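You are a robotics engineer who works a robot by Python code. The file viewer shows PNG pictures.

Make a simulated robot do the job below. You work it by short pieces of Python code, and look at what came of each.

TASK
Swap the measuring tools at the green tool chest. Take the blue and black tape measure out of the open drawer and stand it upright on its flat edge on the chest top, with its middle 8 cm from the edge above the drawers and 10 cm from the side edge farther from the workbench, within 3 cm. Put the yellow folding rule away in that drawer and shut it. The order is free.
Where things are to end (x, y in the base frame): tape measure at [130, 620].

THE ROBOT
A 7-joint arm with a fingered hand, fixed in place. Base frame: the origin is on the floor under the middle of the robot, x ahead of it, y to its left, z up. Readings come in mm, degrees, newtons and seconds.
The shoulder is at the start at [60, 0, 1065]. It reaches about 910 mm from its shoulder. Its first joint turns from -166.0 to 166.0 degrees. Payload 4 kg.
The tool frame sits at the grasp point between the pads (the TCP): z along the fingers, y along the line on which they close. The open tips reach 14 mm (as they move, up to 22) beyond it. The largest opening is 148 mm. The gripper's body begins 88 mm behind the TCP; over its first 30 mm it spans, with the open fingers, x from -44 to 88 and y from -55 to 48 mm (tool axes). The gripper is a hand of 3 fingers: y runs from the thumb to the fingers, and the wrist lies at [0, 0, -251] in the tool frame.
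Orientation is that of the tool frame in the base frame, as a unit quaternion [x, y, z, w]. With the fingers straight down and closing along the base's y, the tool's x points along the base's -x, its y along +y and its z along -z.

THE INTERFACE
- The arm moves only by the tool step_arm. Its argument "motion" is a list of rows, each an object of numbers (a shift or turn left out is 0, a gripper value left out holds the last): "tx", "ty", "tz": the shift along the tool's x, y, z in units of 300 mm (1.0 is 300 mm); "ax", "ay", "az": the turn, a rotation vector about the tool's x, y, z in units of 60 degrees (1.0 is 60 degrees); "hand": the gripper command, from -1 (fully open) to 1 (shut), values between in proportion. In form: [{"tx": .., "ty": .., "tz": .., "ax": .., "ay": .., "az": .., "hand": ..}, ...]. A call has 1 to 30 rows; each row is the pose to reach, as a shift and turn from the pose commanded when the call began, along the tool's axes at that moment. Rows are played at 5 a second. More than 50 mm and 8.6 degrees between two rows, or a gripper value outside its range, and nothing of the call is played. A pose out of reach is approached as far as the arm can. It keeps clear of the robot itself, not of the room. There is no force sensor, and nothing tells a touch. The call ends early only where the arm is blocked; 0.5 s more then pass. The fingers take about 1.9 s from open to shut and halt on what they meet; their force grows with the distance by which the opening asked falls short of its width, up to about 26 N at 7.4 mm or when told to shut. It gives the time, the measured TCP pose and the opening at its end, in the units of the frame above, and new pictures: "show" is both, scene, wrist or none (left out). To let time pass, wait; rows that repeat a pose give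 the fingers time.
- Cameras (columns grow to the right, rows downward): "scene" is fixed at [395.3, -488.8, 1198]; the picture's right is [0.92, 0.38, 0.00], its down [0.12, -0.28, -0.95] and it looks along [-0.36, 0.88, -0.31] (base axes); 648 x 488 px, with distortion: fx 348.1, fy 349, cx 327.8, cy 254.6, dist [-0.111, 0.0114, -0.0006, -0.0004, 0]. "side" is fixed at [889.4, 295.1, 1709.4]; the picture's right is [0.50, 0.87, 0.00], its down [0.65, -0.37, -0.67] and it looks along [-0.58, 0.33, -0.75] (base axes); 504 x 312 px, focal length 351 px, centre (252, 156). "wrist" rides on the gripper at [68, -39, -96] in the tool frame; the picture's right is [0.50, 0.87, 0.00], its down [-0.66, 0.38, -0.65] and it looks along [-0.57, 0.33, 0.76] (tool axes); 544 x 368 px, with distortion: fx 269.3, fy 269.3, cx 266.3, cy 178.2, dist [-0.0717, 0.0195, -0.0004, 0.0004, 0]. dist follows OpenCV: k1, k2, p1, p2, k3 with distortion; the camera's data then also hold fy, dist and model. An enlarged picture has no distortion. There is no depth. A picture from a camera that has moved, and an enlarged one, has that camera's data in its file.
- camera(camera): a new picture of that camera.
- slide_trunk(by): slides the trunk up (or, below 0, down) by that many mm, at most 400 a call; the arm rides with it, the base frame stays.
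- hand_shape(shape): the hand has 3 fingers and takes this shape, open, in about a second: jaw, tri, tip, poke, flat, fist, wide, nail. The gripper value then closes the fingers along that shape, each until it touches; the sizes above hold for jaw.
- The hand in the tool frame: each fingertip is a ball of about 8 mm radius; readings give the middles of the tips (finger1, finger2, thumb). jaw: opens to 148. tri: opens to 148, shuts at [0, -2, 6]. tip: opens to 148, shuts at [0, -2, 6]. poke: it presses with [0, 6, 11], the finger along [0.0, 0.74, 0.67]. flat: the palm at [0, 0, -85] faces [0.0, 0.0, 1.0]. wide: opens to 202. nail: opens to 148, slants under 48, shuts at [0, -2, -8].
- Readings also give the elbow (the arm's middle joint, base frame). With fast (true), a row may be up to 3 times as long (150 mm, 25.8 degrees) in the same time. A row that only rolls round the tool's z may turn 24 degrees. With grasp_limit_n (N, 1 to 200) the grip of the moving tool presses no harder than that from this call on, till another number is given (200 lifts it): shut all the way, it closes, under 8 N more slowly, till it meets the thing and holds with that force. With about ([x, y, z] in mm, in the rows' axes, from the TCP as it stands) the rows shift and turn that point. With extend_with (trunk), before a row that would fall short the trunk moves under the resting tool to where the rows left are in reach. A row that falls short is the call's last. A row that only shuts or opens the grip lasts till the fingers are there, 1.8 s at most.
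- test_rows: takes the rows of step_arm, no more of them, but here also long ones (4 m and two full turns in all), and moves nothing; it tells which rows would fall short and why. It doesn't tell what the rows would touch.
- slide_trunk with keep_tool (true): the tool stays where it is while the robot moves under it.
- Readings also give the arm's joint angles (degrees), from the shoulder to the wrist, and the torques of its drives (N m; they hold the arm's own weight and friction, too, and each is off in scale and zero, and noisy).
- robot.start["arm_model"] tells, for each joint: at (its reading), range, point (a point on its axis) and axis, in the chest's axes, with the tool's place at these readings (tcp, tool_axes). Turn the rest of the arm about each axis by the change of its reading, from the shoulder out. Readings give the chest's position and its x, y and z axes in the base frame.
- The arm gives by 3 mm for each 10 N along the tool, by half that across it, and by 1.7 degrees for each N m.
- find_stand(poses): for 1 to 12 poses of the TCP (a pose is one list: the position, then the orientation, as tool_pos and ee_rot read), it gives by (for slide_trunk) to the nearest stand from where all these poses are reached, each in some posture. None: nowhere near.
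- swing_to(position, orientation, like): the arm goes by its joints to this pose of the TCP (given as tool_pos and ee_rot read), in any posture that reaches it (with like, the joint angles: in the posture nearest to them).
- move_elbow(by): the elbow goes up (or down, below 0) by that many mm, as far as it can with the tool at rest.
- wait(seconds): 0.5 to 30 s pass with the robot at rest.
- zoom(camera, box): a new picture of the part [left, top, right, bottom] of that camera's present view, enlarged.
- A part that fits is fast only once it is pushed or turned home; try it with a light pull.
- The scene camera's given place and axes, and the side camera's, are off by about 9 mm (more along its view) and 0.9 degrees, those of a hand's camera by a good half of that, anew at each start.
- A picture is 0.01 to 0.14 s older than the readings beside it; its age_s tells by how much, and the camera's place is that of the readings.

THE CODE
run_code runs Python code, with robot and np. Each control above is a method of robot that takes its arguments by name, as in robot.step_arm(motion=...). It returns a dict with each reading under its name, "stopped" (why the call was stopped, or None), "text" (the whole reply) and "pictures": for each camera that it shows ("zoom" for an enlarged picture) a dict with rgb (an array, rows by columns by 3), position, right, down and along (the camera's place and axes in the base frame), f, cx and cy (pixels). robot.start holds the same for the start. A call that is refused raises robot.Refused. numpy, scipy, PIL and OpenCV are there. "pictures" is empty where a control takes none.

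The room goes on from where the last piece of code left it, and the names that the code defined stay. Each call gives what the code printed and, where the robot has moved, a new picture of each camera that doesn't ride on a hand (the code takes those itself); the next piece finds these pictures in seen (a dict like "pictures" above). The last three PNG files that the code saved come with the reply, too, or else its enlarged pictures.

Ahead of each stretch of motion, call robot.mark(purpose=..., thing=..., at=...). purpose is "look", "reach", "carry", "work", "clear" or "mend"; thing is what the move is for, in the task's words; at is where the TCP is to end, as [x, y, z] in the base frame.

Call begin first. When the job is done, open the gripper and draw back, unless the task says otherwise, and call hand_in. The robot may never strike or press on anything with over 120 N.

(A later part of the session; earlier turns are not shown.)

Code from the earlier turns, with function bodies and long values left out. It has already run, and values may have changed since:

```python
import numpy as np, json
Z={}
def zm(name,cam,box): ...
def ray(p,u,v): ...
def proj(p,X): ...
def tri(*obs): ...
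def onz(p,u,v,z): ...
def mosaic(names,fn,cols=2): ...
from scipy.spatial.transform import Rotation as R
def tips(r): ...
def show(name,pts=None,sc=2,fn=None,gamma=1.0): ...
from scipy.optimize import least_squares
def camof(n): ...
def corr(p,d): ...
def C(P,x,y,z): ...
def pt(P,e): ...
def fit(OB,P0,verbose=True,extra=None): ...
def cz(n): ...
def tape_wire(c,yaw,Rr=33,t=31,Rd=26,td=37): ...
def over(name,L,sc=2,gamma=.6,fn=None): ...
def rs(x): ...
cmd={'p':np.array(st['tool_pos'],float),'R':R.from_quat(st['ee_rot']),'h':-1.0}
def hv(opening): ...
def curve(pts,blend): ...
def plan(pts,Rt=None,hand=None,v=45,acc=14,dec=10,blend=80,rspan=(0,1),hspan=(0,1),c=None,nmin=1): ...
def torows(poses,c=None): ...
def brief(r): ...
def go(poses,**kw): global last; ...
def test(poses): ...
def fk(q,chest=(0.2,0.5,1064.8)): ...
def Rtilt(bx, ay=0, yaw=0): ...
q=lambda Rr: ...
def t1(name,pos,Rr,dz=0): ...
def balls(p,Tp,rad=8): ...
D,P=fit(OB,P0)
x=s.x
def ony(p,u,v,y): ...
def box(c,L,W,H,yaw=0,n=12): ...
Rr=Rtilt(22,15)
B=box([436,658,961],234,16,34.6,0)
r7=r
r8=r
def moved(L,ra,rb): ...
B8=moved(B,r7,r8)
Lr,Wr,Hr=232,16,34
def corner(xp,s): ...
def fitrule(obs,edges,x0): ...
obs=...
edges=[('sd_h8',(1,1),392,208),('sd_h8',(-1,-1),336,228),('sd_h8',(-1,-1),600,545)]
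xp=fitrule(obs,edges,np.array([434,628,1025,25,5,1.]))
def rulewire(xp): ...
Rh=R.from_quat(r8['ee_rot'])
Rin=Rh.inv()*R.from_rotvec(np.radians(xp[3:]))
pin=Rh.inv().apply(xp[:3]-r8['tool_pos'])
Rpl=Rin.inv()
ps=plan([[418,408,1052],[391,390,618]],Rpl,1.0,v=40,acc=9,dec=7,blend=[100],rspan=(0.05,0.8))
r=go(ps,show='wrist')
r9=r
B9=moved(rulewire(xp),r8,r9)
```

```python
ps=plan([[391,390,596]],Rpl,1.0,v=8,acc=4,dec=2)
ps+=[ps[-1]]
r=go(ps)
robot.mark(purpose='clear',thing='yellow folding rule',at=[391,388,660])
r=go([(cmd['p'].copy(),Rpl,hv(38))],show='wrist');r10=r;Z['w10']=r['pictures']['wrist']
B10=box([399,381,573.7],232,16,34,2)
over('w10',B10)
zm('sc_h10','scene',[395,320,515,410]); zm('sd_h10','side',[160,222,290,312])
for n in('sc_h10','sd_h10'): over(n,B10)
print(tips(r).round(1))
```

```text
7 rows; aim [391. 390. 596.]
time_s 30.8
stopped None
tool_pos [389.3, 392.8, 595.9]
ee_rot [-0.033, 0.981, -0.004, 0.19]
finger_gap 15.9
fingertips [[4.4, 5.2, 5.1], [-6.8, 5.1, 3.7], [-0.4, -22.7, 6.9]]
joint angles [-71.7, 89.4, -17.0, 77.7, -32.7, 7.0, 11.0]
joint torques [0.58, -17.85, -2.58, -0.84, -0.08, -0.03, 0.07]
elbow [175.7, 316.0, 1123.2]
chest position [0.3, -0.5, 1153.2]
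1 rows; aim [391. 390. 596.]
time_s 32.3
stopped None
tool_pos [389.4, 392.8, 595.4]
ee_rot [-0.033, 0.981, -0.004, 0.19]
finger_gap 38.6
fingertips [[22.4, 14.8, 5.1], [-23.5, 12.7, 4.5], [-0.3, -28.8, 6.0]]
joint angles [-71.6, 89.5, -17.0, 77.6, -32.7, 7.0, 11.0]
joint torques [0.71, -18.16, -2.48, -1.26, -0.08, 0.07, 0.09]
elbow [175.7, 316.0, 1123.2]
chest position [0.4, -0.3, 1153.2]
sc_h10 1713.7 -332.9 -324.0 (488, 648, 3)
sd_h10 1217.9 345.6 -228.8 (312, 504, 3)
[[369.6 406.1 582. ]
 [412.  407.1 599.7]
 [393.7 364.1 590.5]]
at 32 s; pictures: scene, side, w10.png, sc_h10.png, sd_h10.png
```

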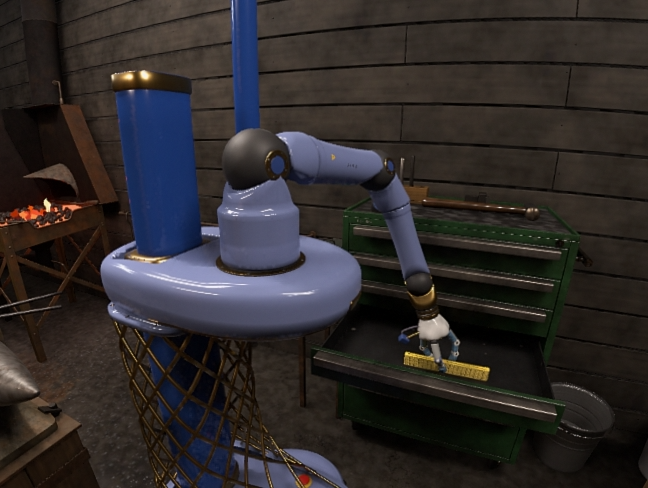

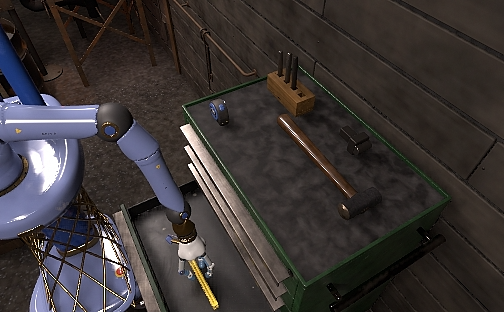

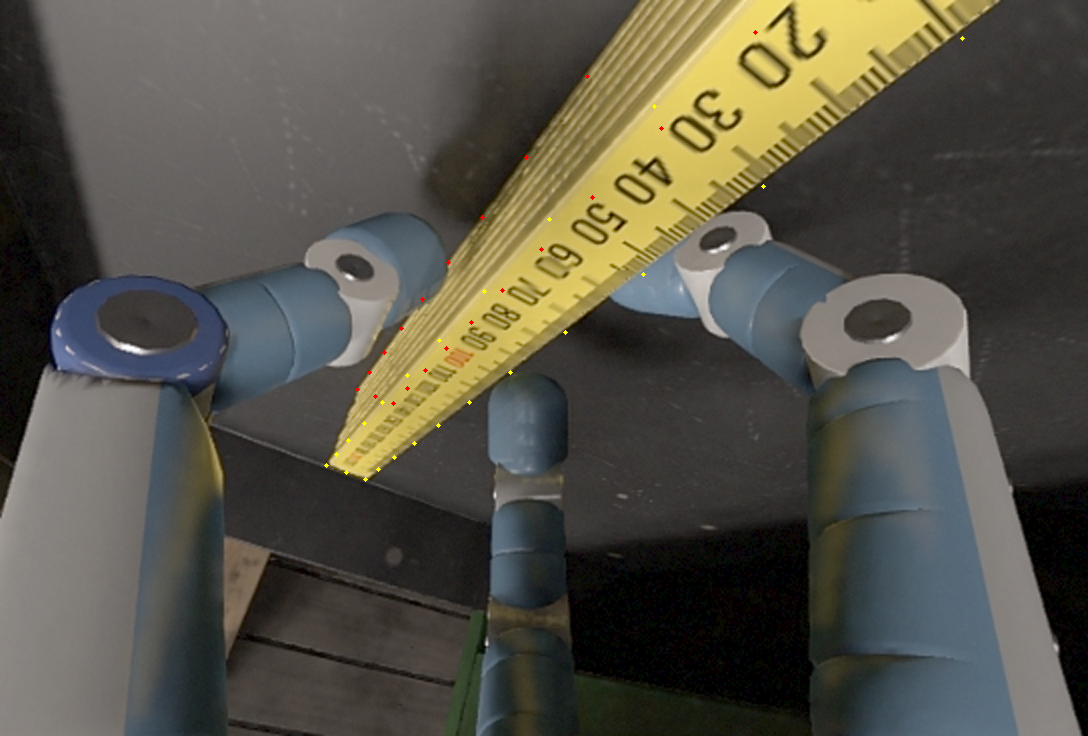

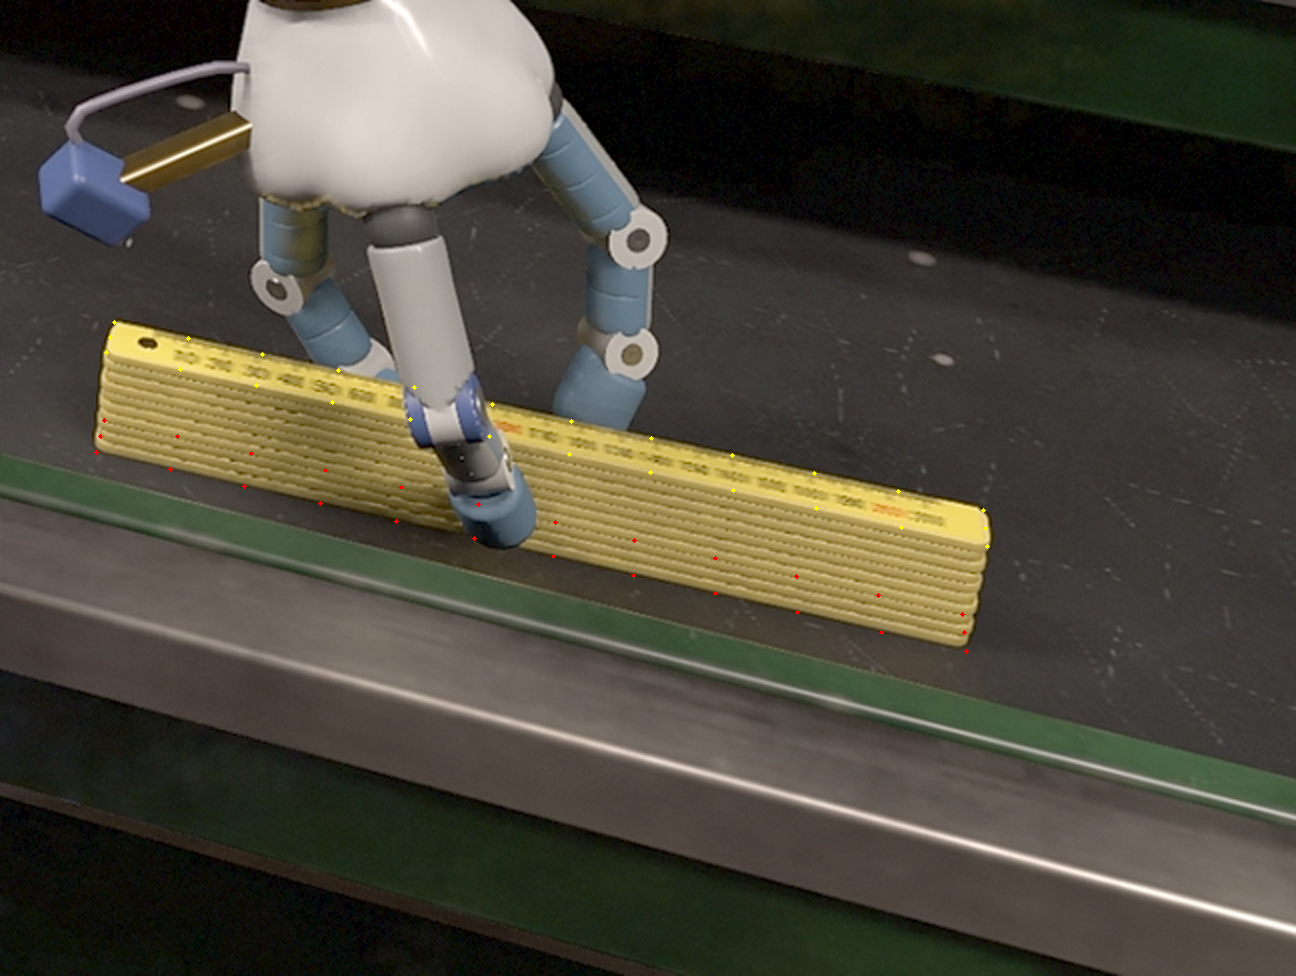

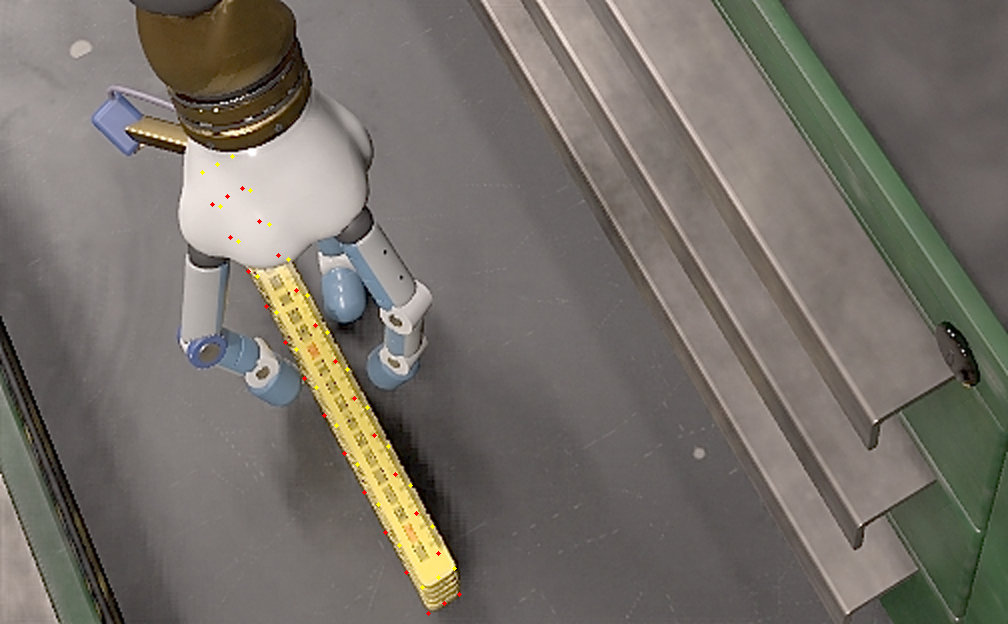

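```python
Rp=Rtilt(50)
ps=plan([[391,387,722],[385,140,722],[385,168,638]],Rp,1.0,v=36,acc=8,dec=8,blend=[65,50],rspan=(0.12,0.92),hspan=(0.15,0.8))
print(np.array([np.r_[p,h*100] for p,_,h in ps]).round(0))
tr=robot.test_rows(motion=torows(ps))['text'];print(tr)
if tr.startswith('every row is in reach'):
    robot.mark(purpose='reach',thing='open drawer',at=[385,168,638])
    r=go(ps,show='wrist',grasp_limit_n=200);r11=r;Z['w11']=r['pictures']['wrist']
    lip=[np.linspace(C(P,300,P['dy'],z),C(P,480,P['dy'],z),19) for z in(P['hz4'],P['hz4']-P['hl'])]
    over('w11',lip+[tips(r)])
    zm('sc_h11','scene',[395,330,545,440]); zm('sd_h11','side',[90,222,230,312])
    for n in('sc_h11','sd_h11'): over(n,lip+balls(cz(n),tips(r)))
    print(tips(r).round(1))
```

```text
[[391. 390. 601.  49.]
 [391. 390. 614.  49.]
 [391. 389. 634.  49.]
 [391. 388. 662.  49.]
 [391. 379. 695.  56.]
 [390. 353. 717.  63.]
 [389. 319. 722.  70.]
 [388. 283. 722.  76.]
 [388. 248. 722.  83.]
 [387. 213. 722.  90.]
 [386. 178. 721.  97.]
 [385. 153. 702. 100.]
 [385. 156. 674. 100.]
 [385. 162. 655. 100.]
 [385. 166. 643. 100.]
 [385. 168. 638. 100.]]
every row is in reach
fingertips at the last pose, as now bent (base frame): [[361.0, 183.0, 645.0], [407.0, 182.0, 644.0], [384.0, 156.0, 612.0]]
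16 rows; aim [385. 168. 638.]
time_s 35.8
stopped None
tool_pos [383.1, 168.3, 637.5]
ee_rot [0.0, 0.905, 0.425, 0.0]
finger_gap 0.0
fingertips [[5.6, 2.9, 5.2], [-5.2, 2.5, 5.1], [0.0, -4.4, 5.0]]
joint angles [-23.2, 95.4, -24.5, 99.3, -66.1, -78.6, -3.8]
joint torques [0.34, -15.52, -2.51, 1.57, -0.06, -0.72, 0.08]
elbow [371.0, 115.0, 1092.4]
chest position [-0.9, 0.1, 1155.1]
sc_h11 1334.5 -260.6 -288.7 (488, 648, 3)
sd_h11 1217.9 570.9 -228.8 (312, 504, 3)
[[377.5 174.2 636.4]
 [388.3 173.8 636.2]
 [383.1 169.3 630.9]]
at 36 s; pictures: scene, side, w11.png, sc_h11.png, sd_h11.png
```

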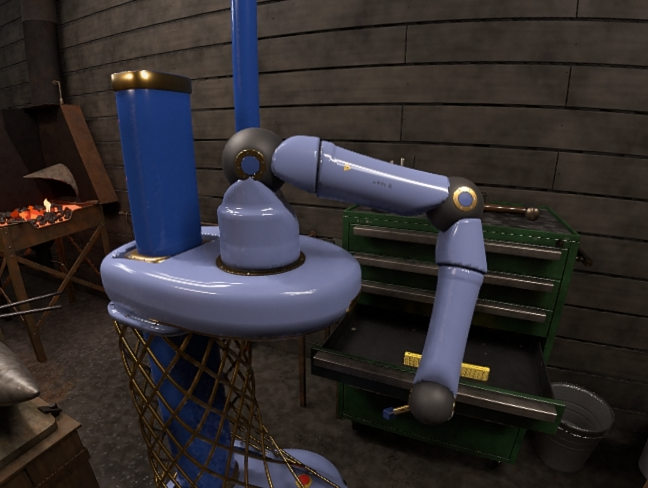

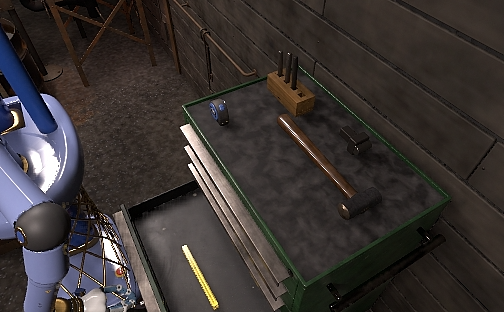

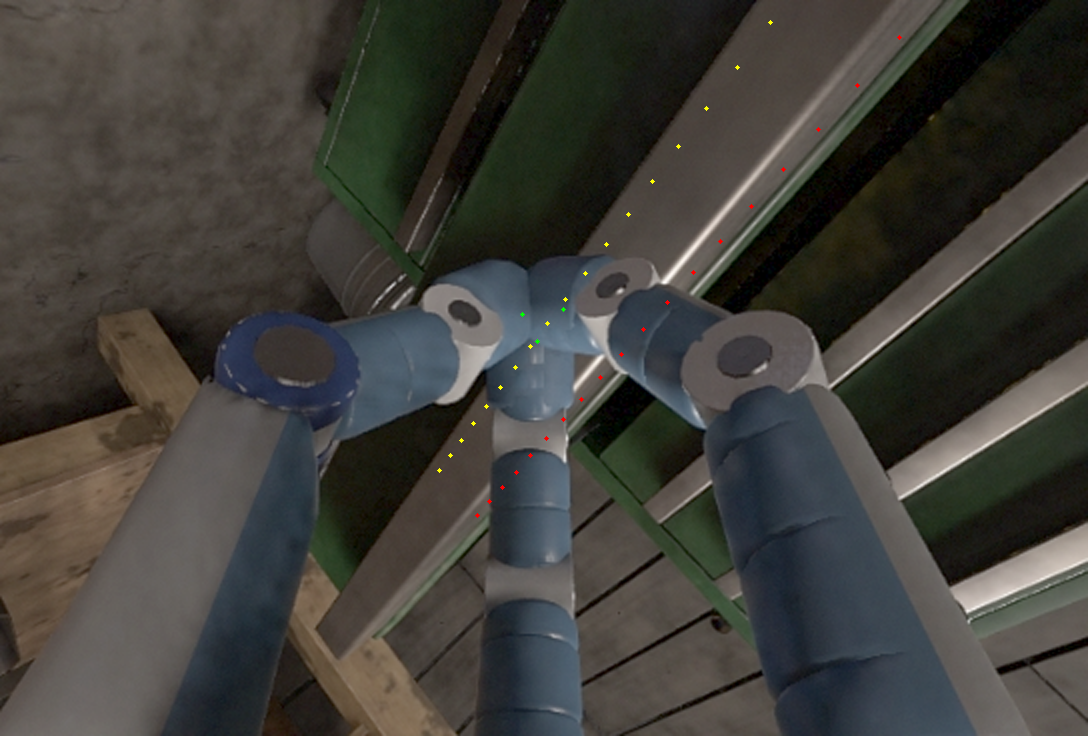

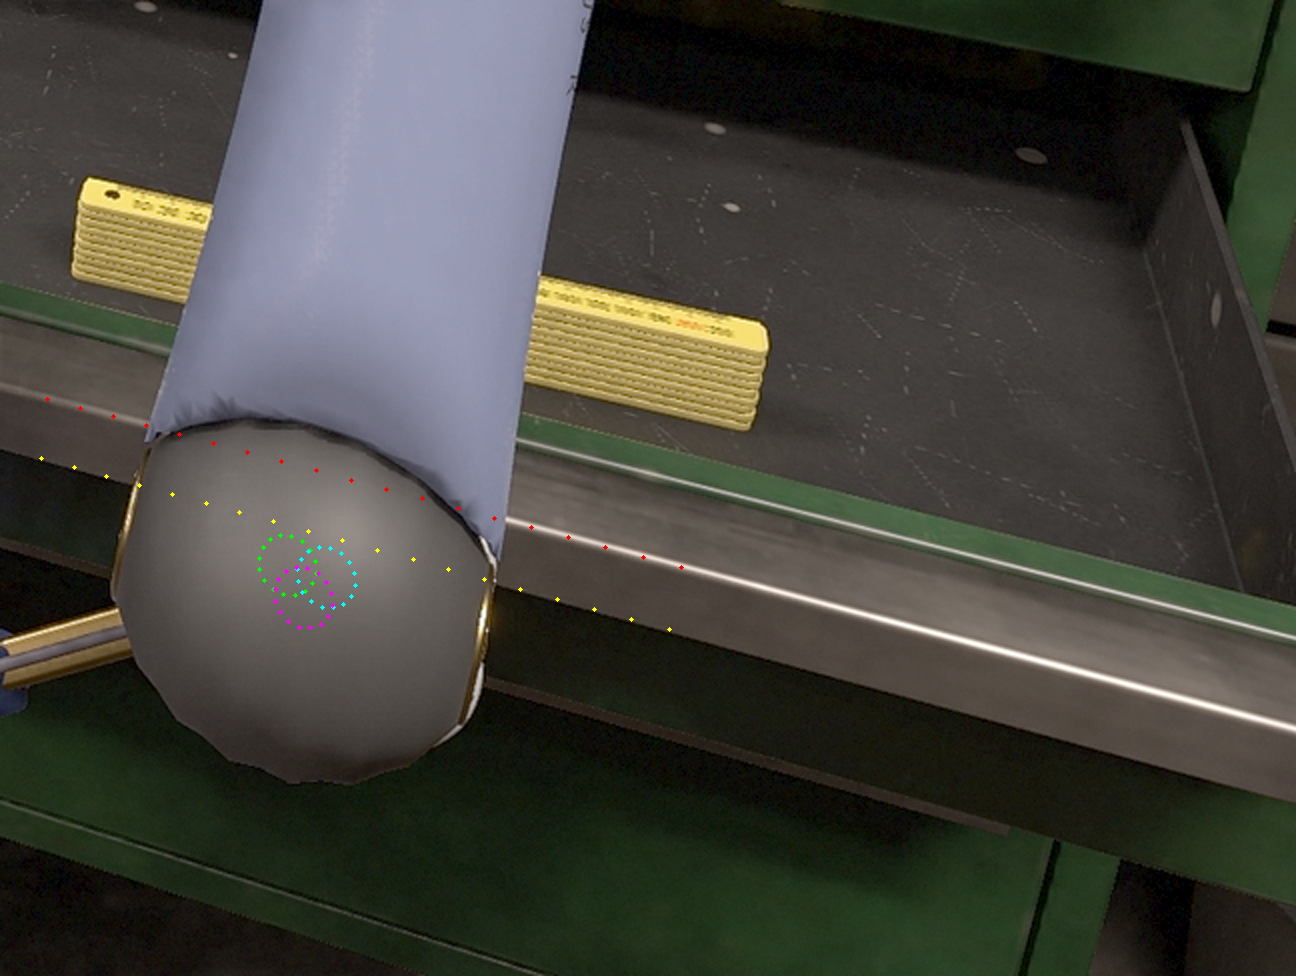

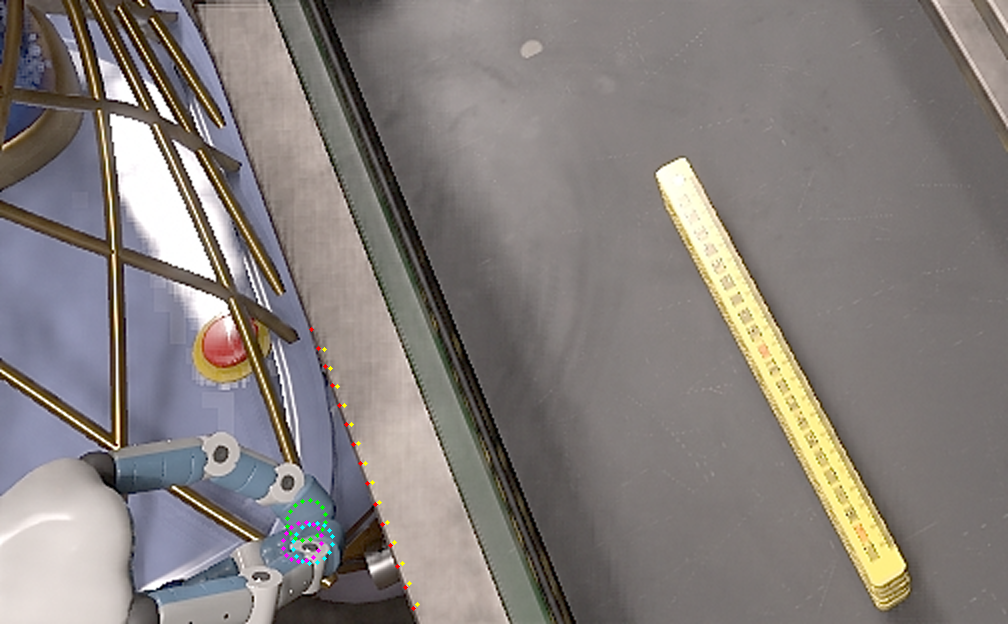

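```python
ps=plan([[385,488,637.5]],Rp,1.0,v=22,acc=2.5,dec=2.2)
tr=robot.test_rows(motion=torows(ps))['text'];print(len(ps),tr)
if tr.startswith('every row is in reach'):
    robot.mark(purpose='work',thing='open drawer',at=[385,488,637.5])
    r=go(ps,show='wrist');r12=r;Z['w12']=r['pictures']['wrist']
    def lips(y): return [np.linspace(C(P,P['hx0'],y,z),C(P,P['hx1'],y,z),25) for z in(P['hz4'],P['hz4']-P['hl'])]+[np.linspace(C(P,P['hx0'],P['hy'],P['hz3']),C(P,P['hx1'],P['hy'],P['hz3']),25)]
    over('w12',lips(P['hy'])+[tips(r)])
    zm('sc_h12','scene',[480,290,588,371]); zm('sd_h12','side',[215,250,315,312])
    for n in('sc_h12','sd_h12'): over(n,lips(P['hy']))
    print(tips(r).round(1))
```

```text
24 every row is in reach
fingertips at the last pose, as now bent (base frame): [[379.0, 495.0, 637.0], [389.0, 495.0, 637.0], [384.0, 490.0, 631.0]]
24 rows; aim [385.  488.  637.5]
time_s 40.8
stopped None
tool_pos [383.8, 488.3, 638.5]
ee_rot [0.0, 0.905, 0.425, 0.0]
finger_gap 0.0
fingertips [[5.6, 2.9, 5.2], [-5.2, 2.5, 5.1], [-0.1, -4.9, 6.2]]
joint angles [-47.4, 91.4, -6.4, 77.1, -53.2, -47.2, 17.0]
joint torques [-1.0, -20.26, 1.21, -2.91, 0.45, -1.15, 0.06]
elbow [290.8, 246.7, 1107.6]
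chest position [-0.9, -0.2, 1150.6]
sc_h12 1764.8 -790.3 -169.2 (488, 648, 3)
sd_h12 1768.0 186.6 -473.0 (312, 504, 3)
[[378.2 494.2 637.4]
 [389.  493.8 637.2]
 [383.9 489.9 630.8]]
at 41 s; pictures: scene, side, w12.png, sc_h12.png, sd_h12.png
```

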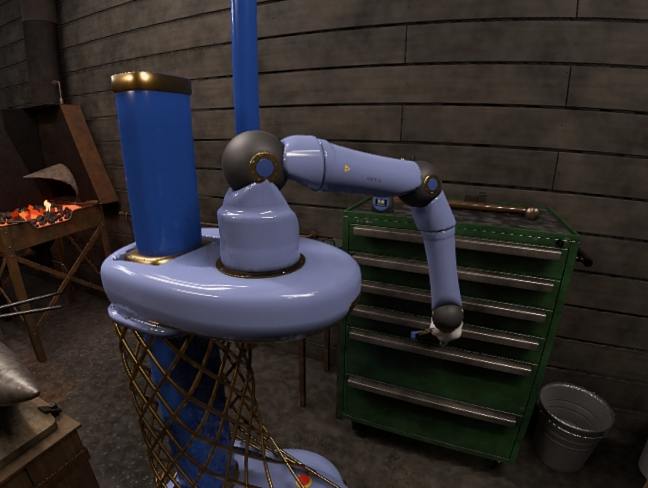

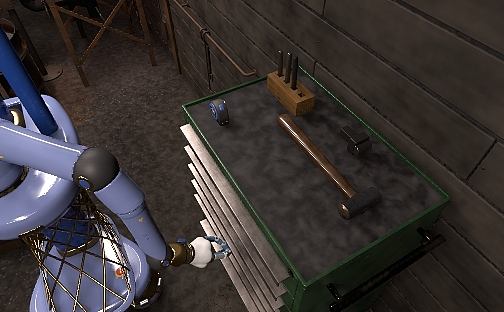

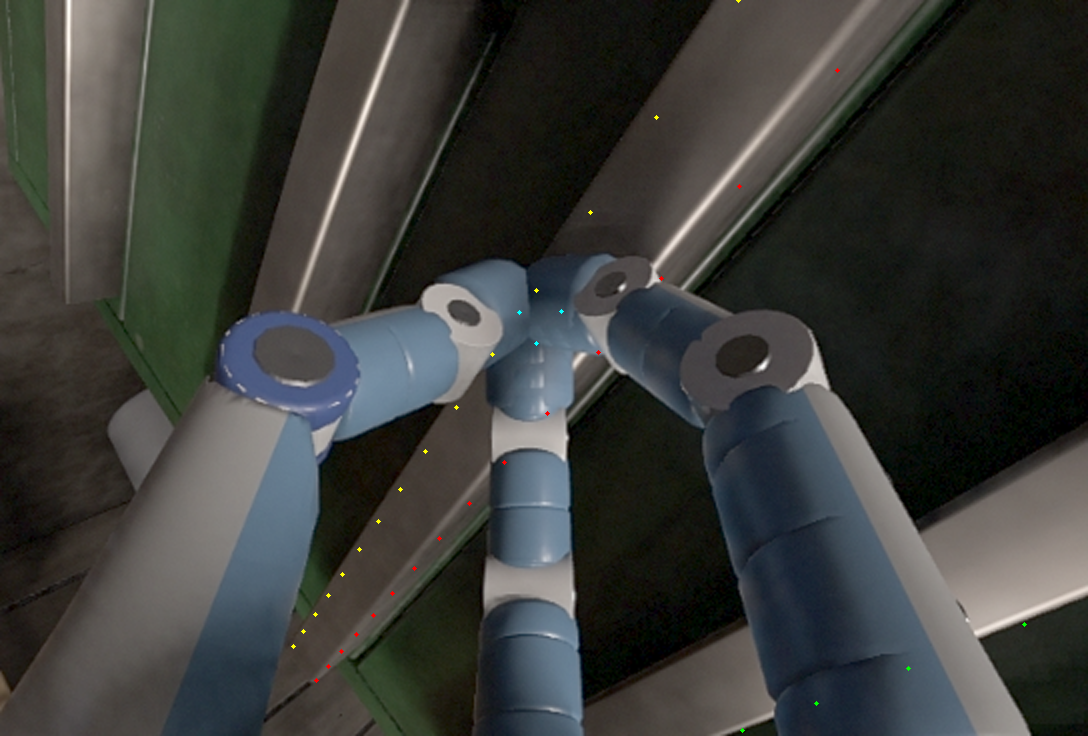

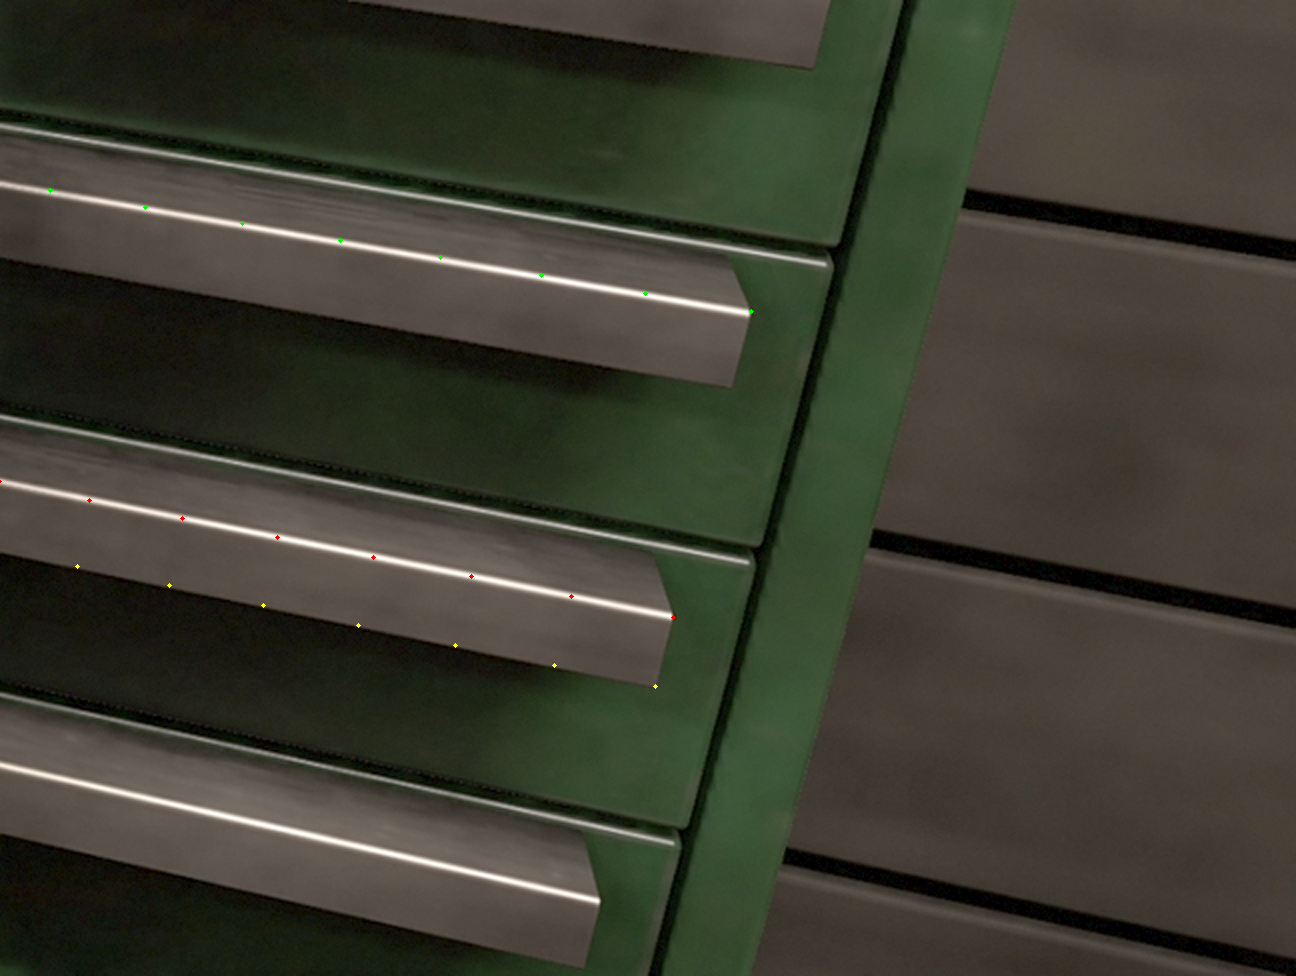

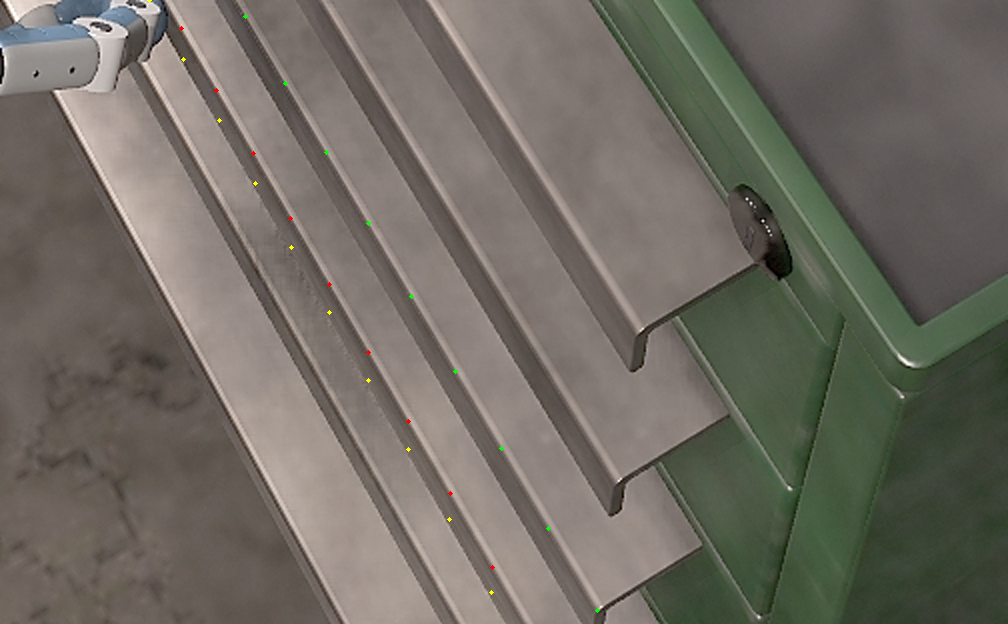

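```python
robot.mark(purpose='clear',thing='drawer',at=[400,320,730])
ps=plan([[388,420,660],[400,320,730]],Rp,-1.0,v=24,acc=7,dec=5,blend=50,hspan=(0.15,1))
r=go(ps);r13=r
zm('sc_end','scene',[320,140,620,366]);zm('sc_t','scene',[335,175,425,240]);zm('sd_t','side',[176,85,260,140])
t1_=[tuple(P['hy'] for _ in range(1))]
L=tape_wire([129,619.5,961+33.5],0,x[9],x[8],x[7],x[6])
over('sc_end',lips(P['hy']),gamma=.75);over('sc_t',L[0:3:2]);over('sd_t',L[0:3:2])
```

```text
12 rows; aim [400. 320. 730.]
time_s 43.7
stopped None
tool_pos [397.4, 320.6, 729.8]
ee_rot [-0.001, 0.905, 0.425, 0.0]
finger_gap 78.7
fingertips [[41.1, 23.7, 6.1], [-41.4, 23.3, 5.9], [-0.1, -48.0, 6.2]]
joint angles [-36.4, 76.0, -16.0, 107.6, -61.3, -65.1, 6.0]
joint torques [0.71, -15.93, -1.59, -0.16, 0.01, -0.78, 0.12]
elbow [334.7, 189.9, 1203.4]
chest position [0.2, 0.8, 1156.5]
sc_end 677.2 15.3 246.6 (488, 648, 3)
sc_t 2468.0 -51.4 581.1 (488, 648, 3)
sd_t 1993.0 444.9 402.8 (312, 504, 3)
at 44 s; pictures: scene, side, sc_end.png, sc_t.png, sd_t.png
```

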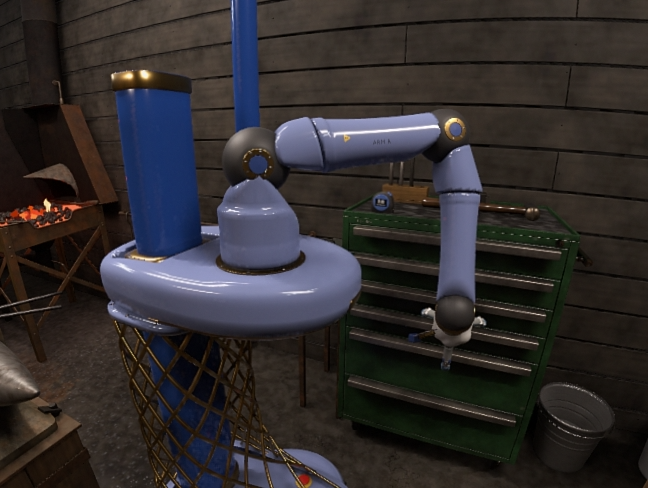

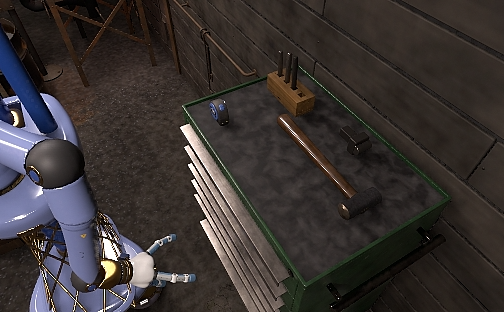

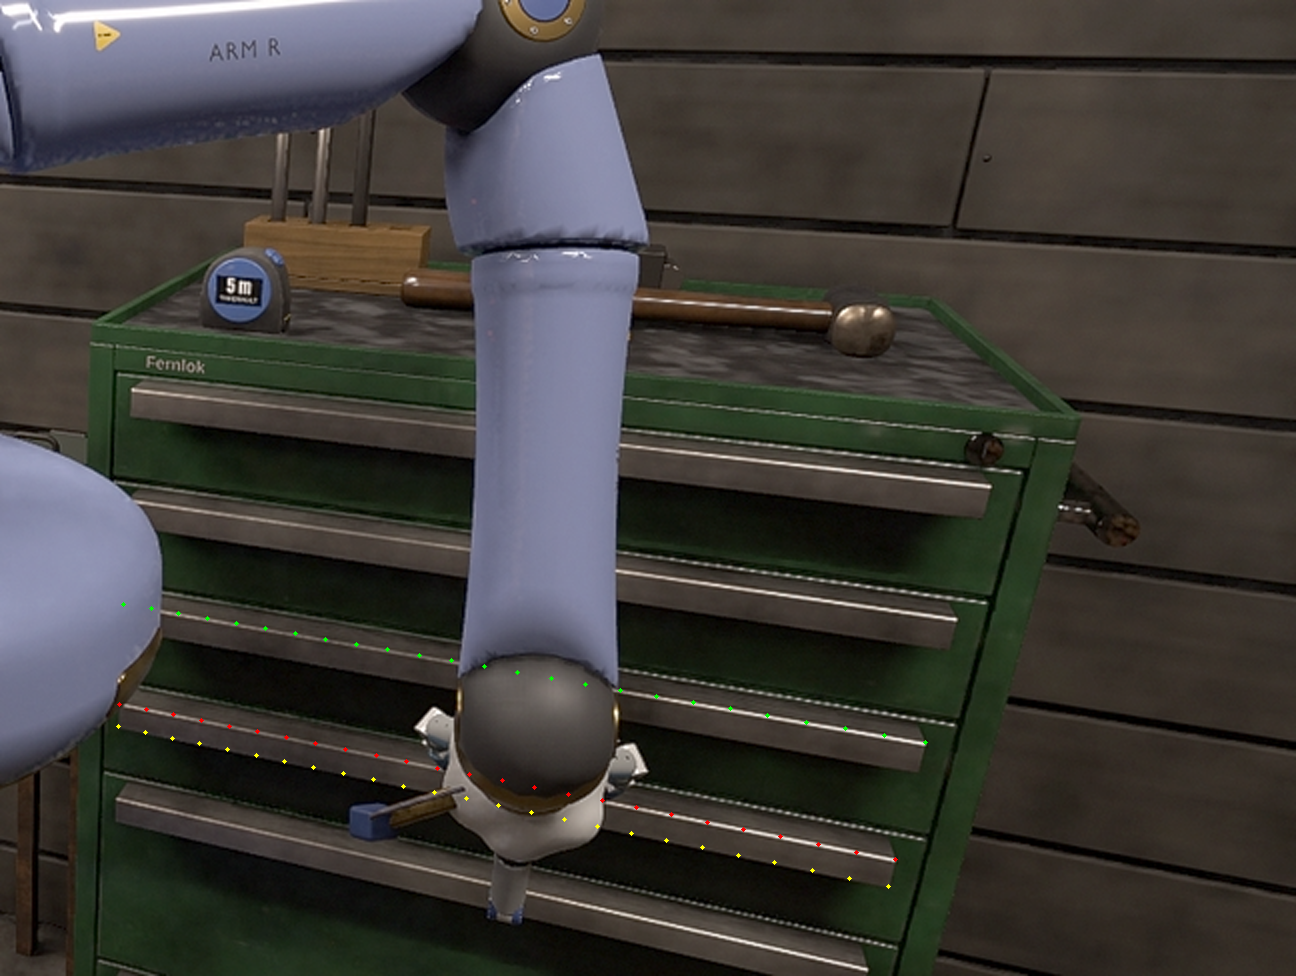

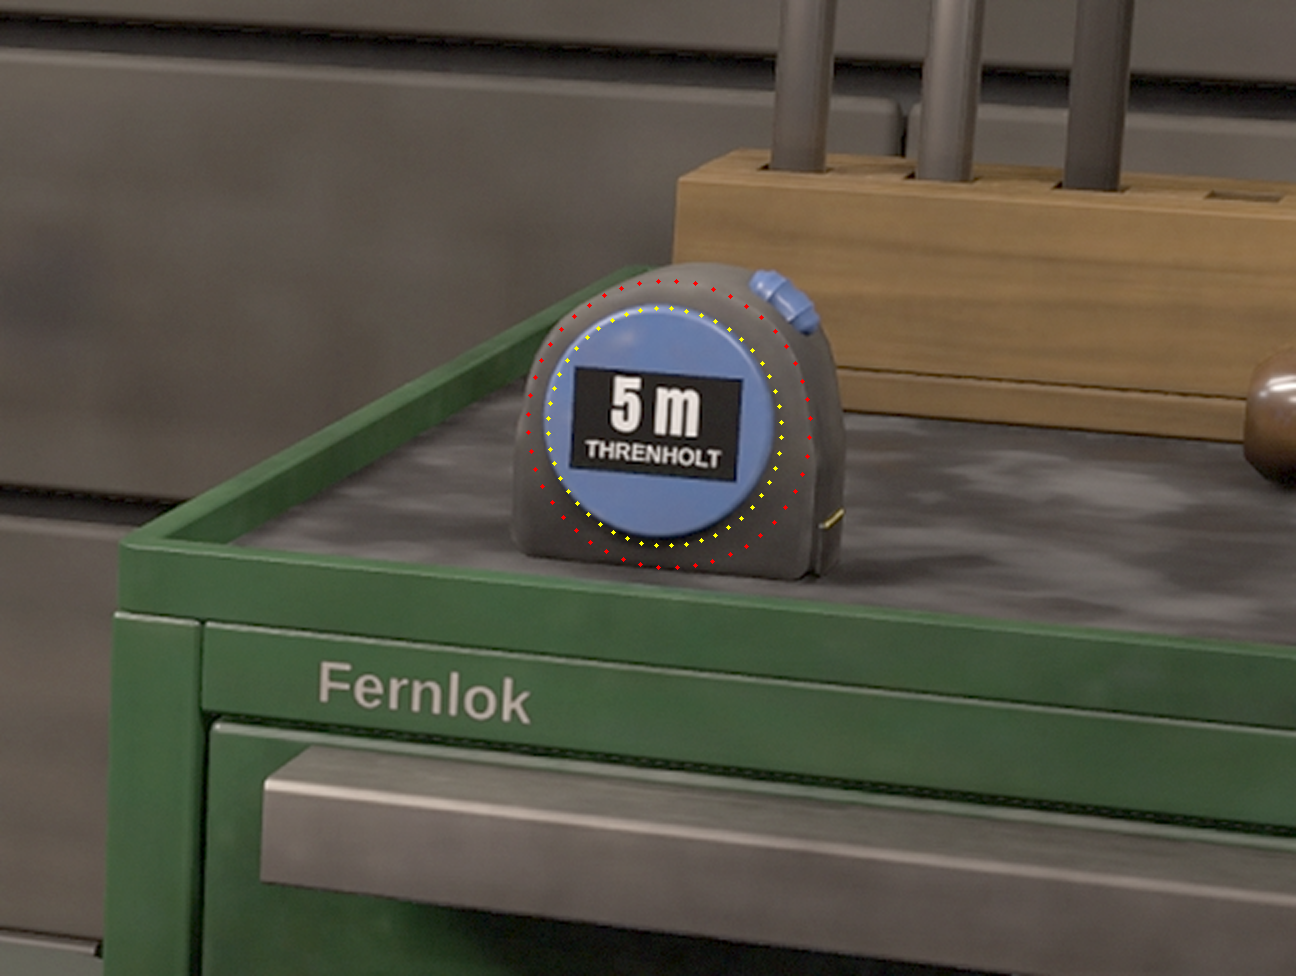

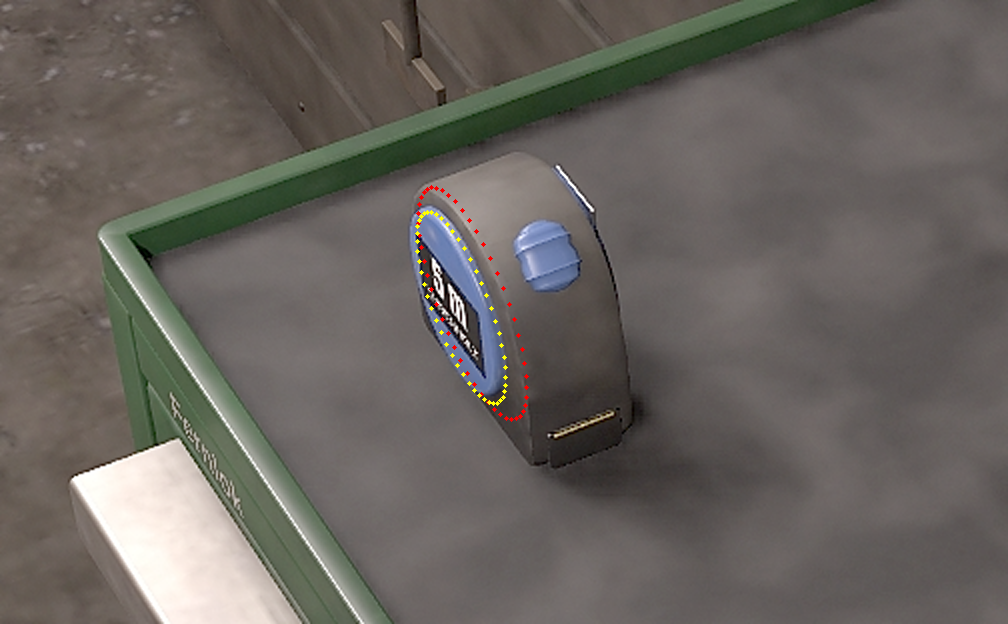

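Request:
hand_in()

```text
Handed in.
```

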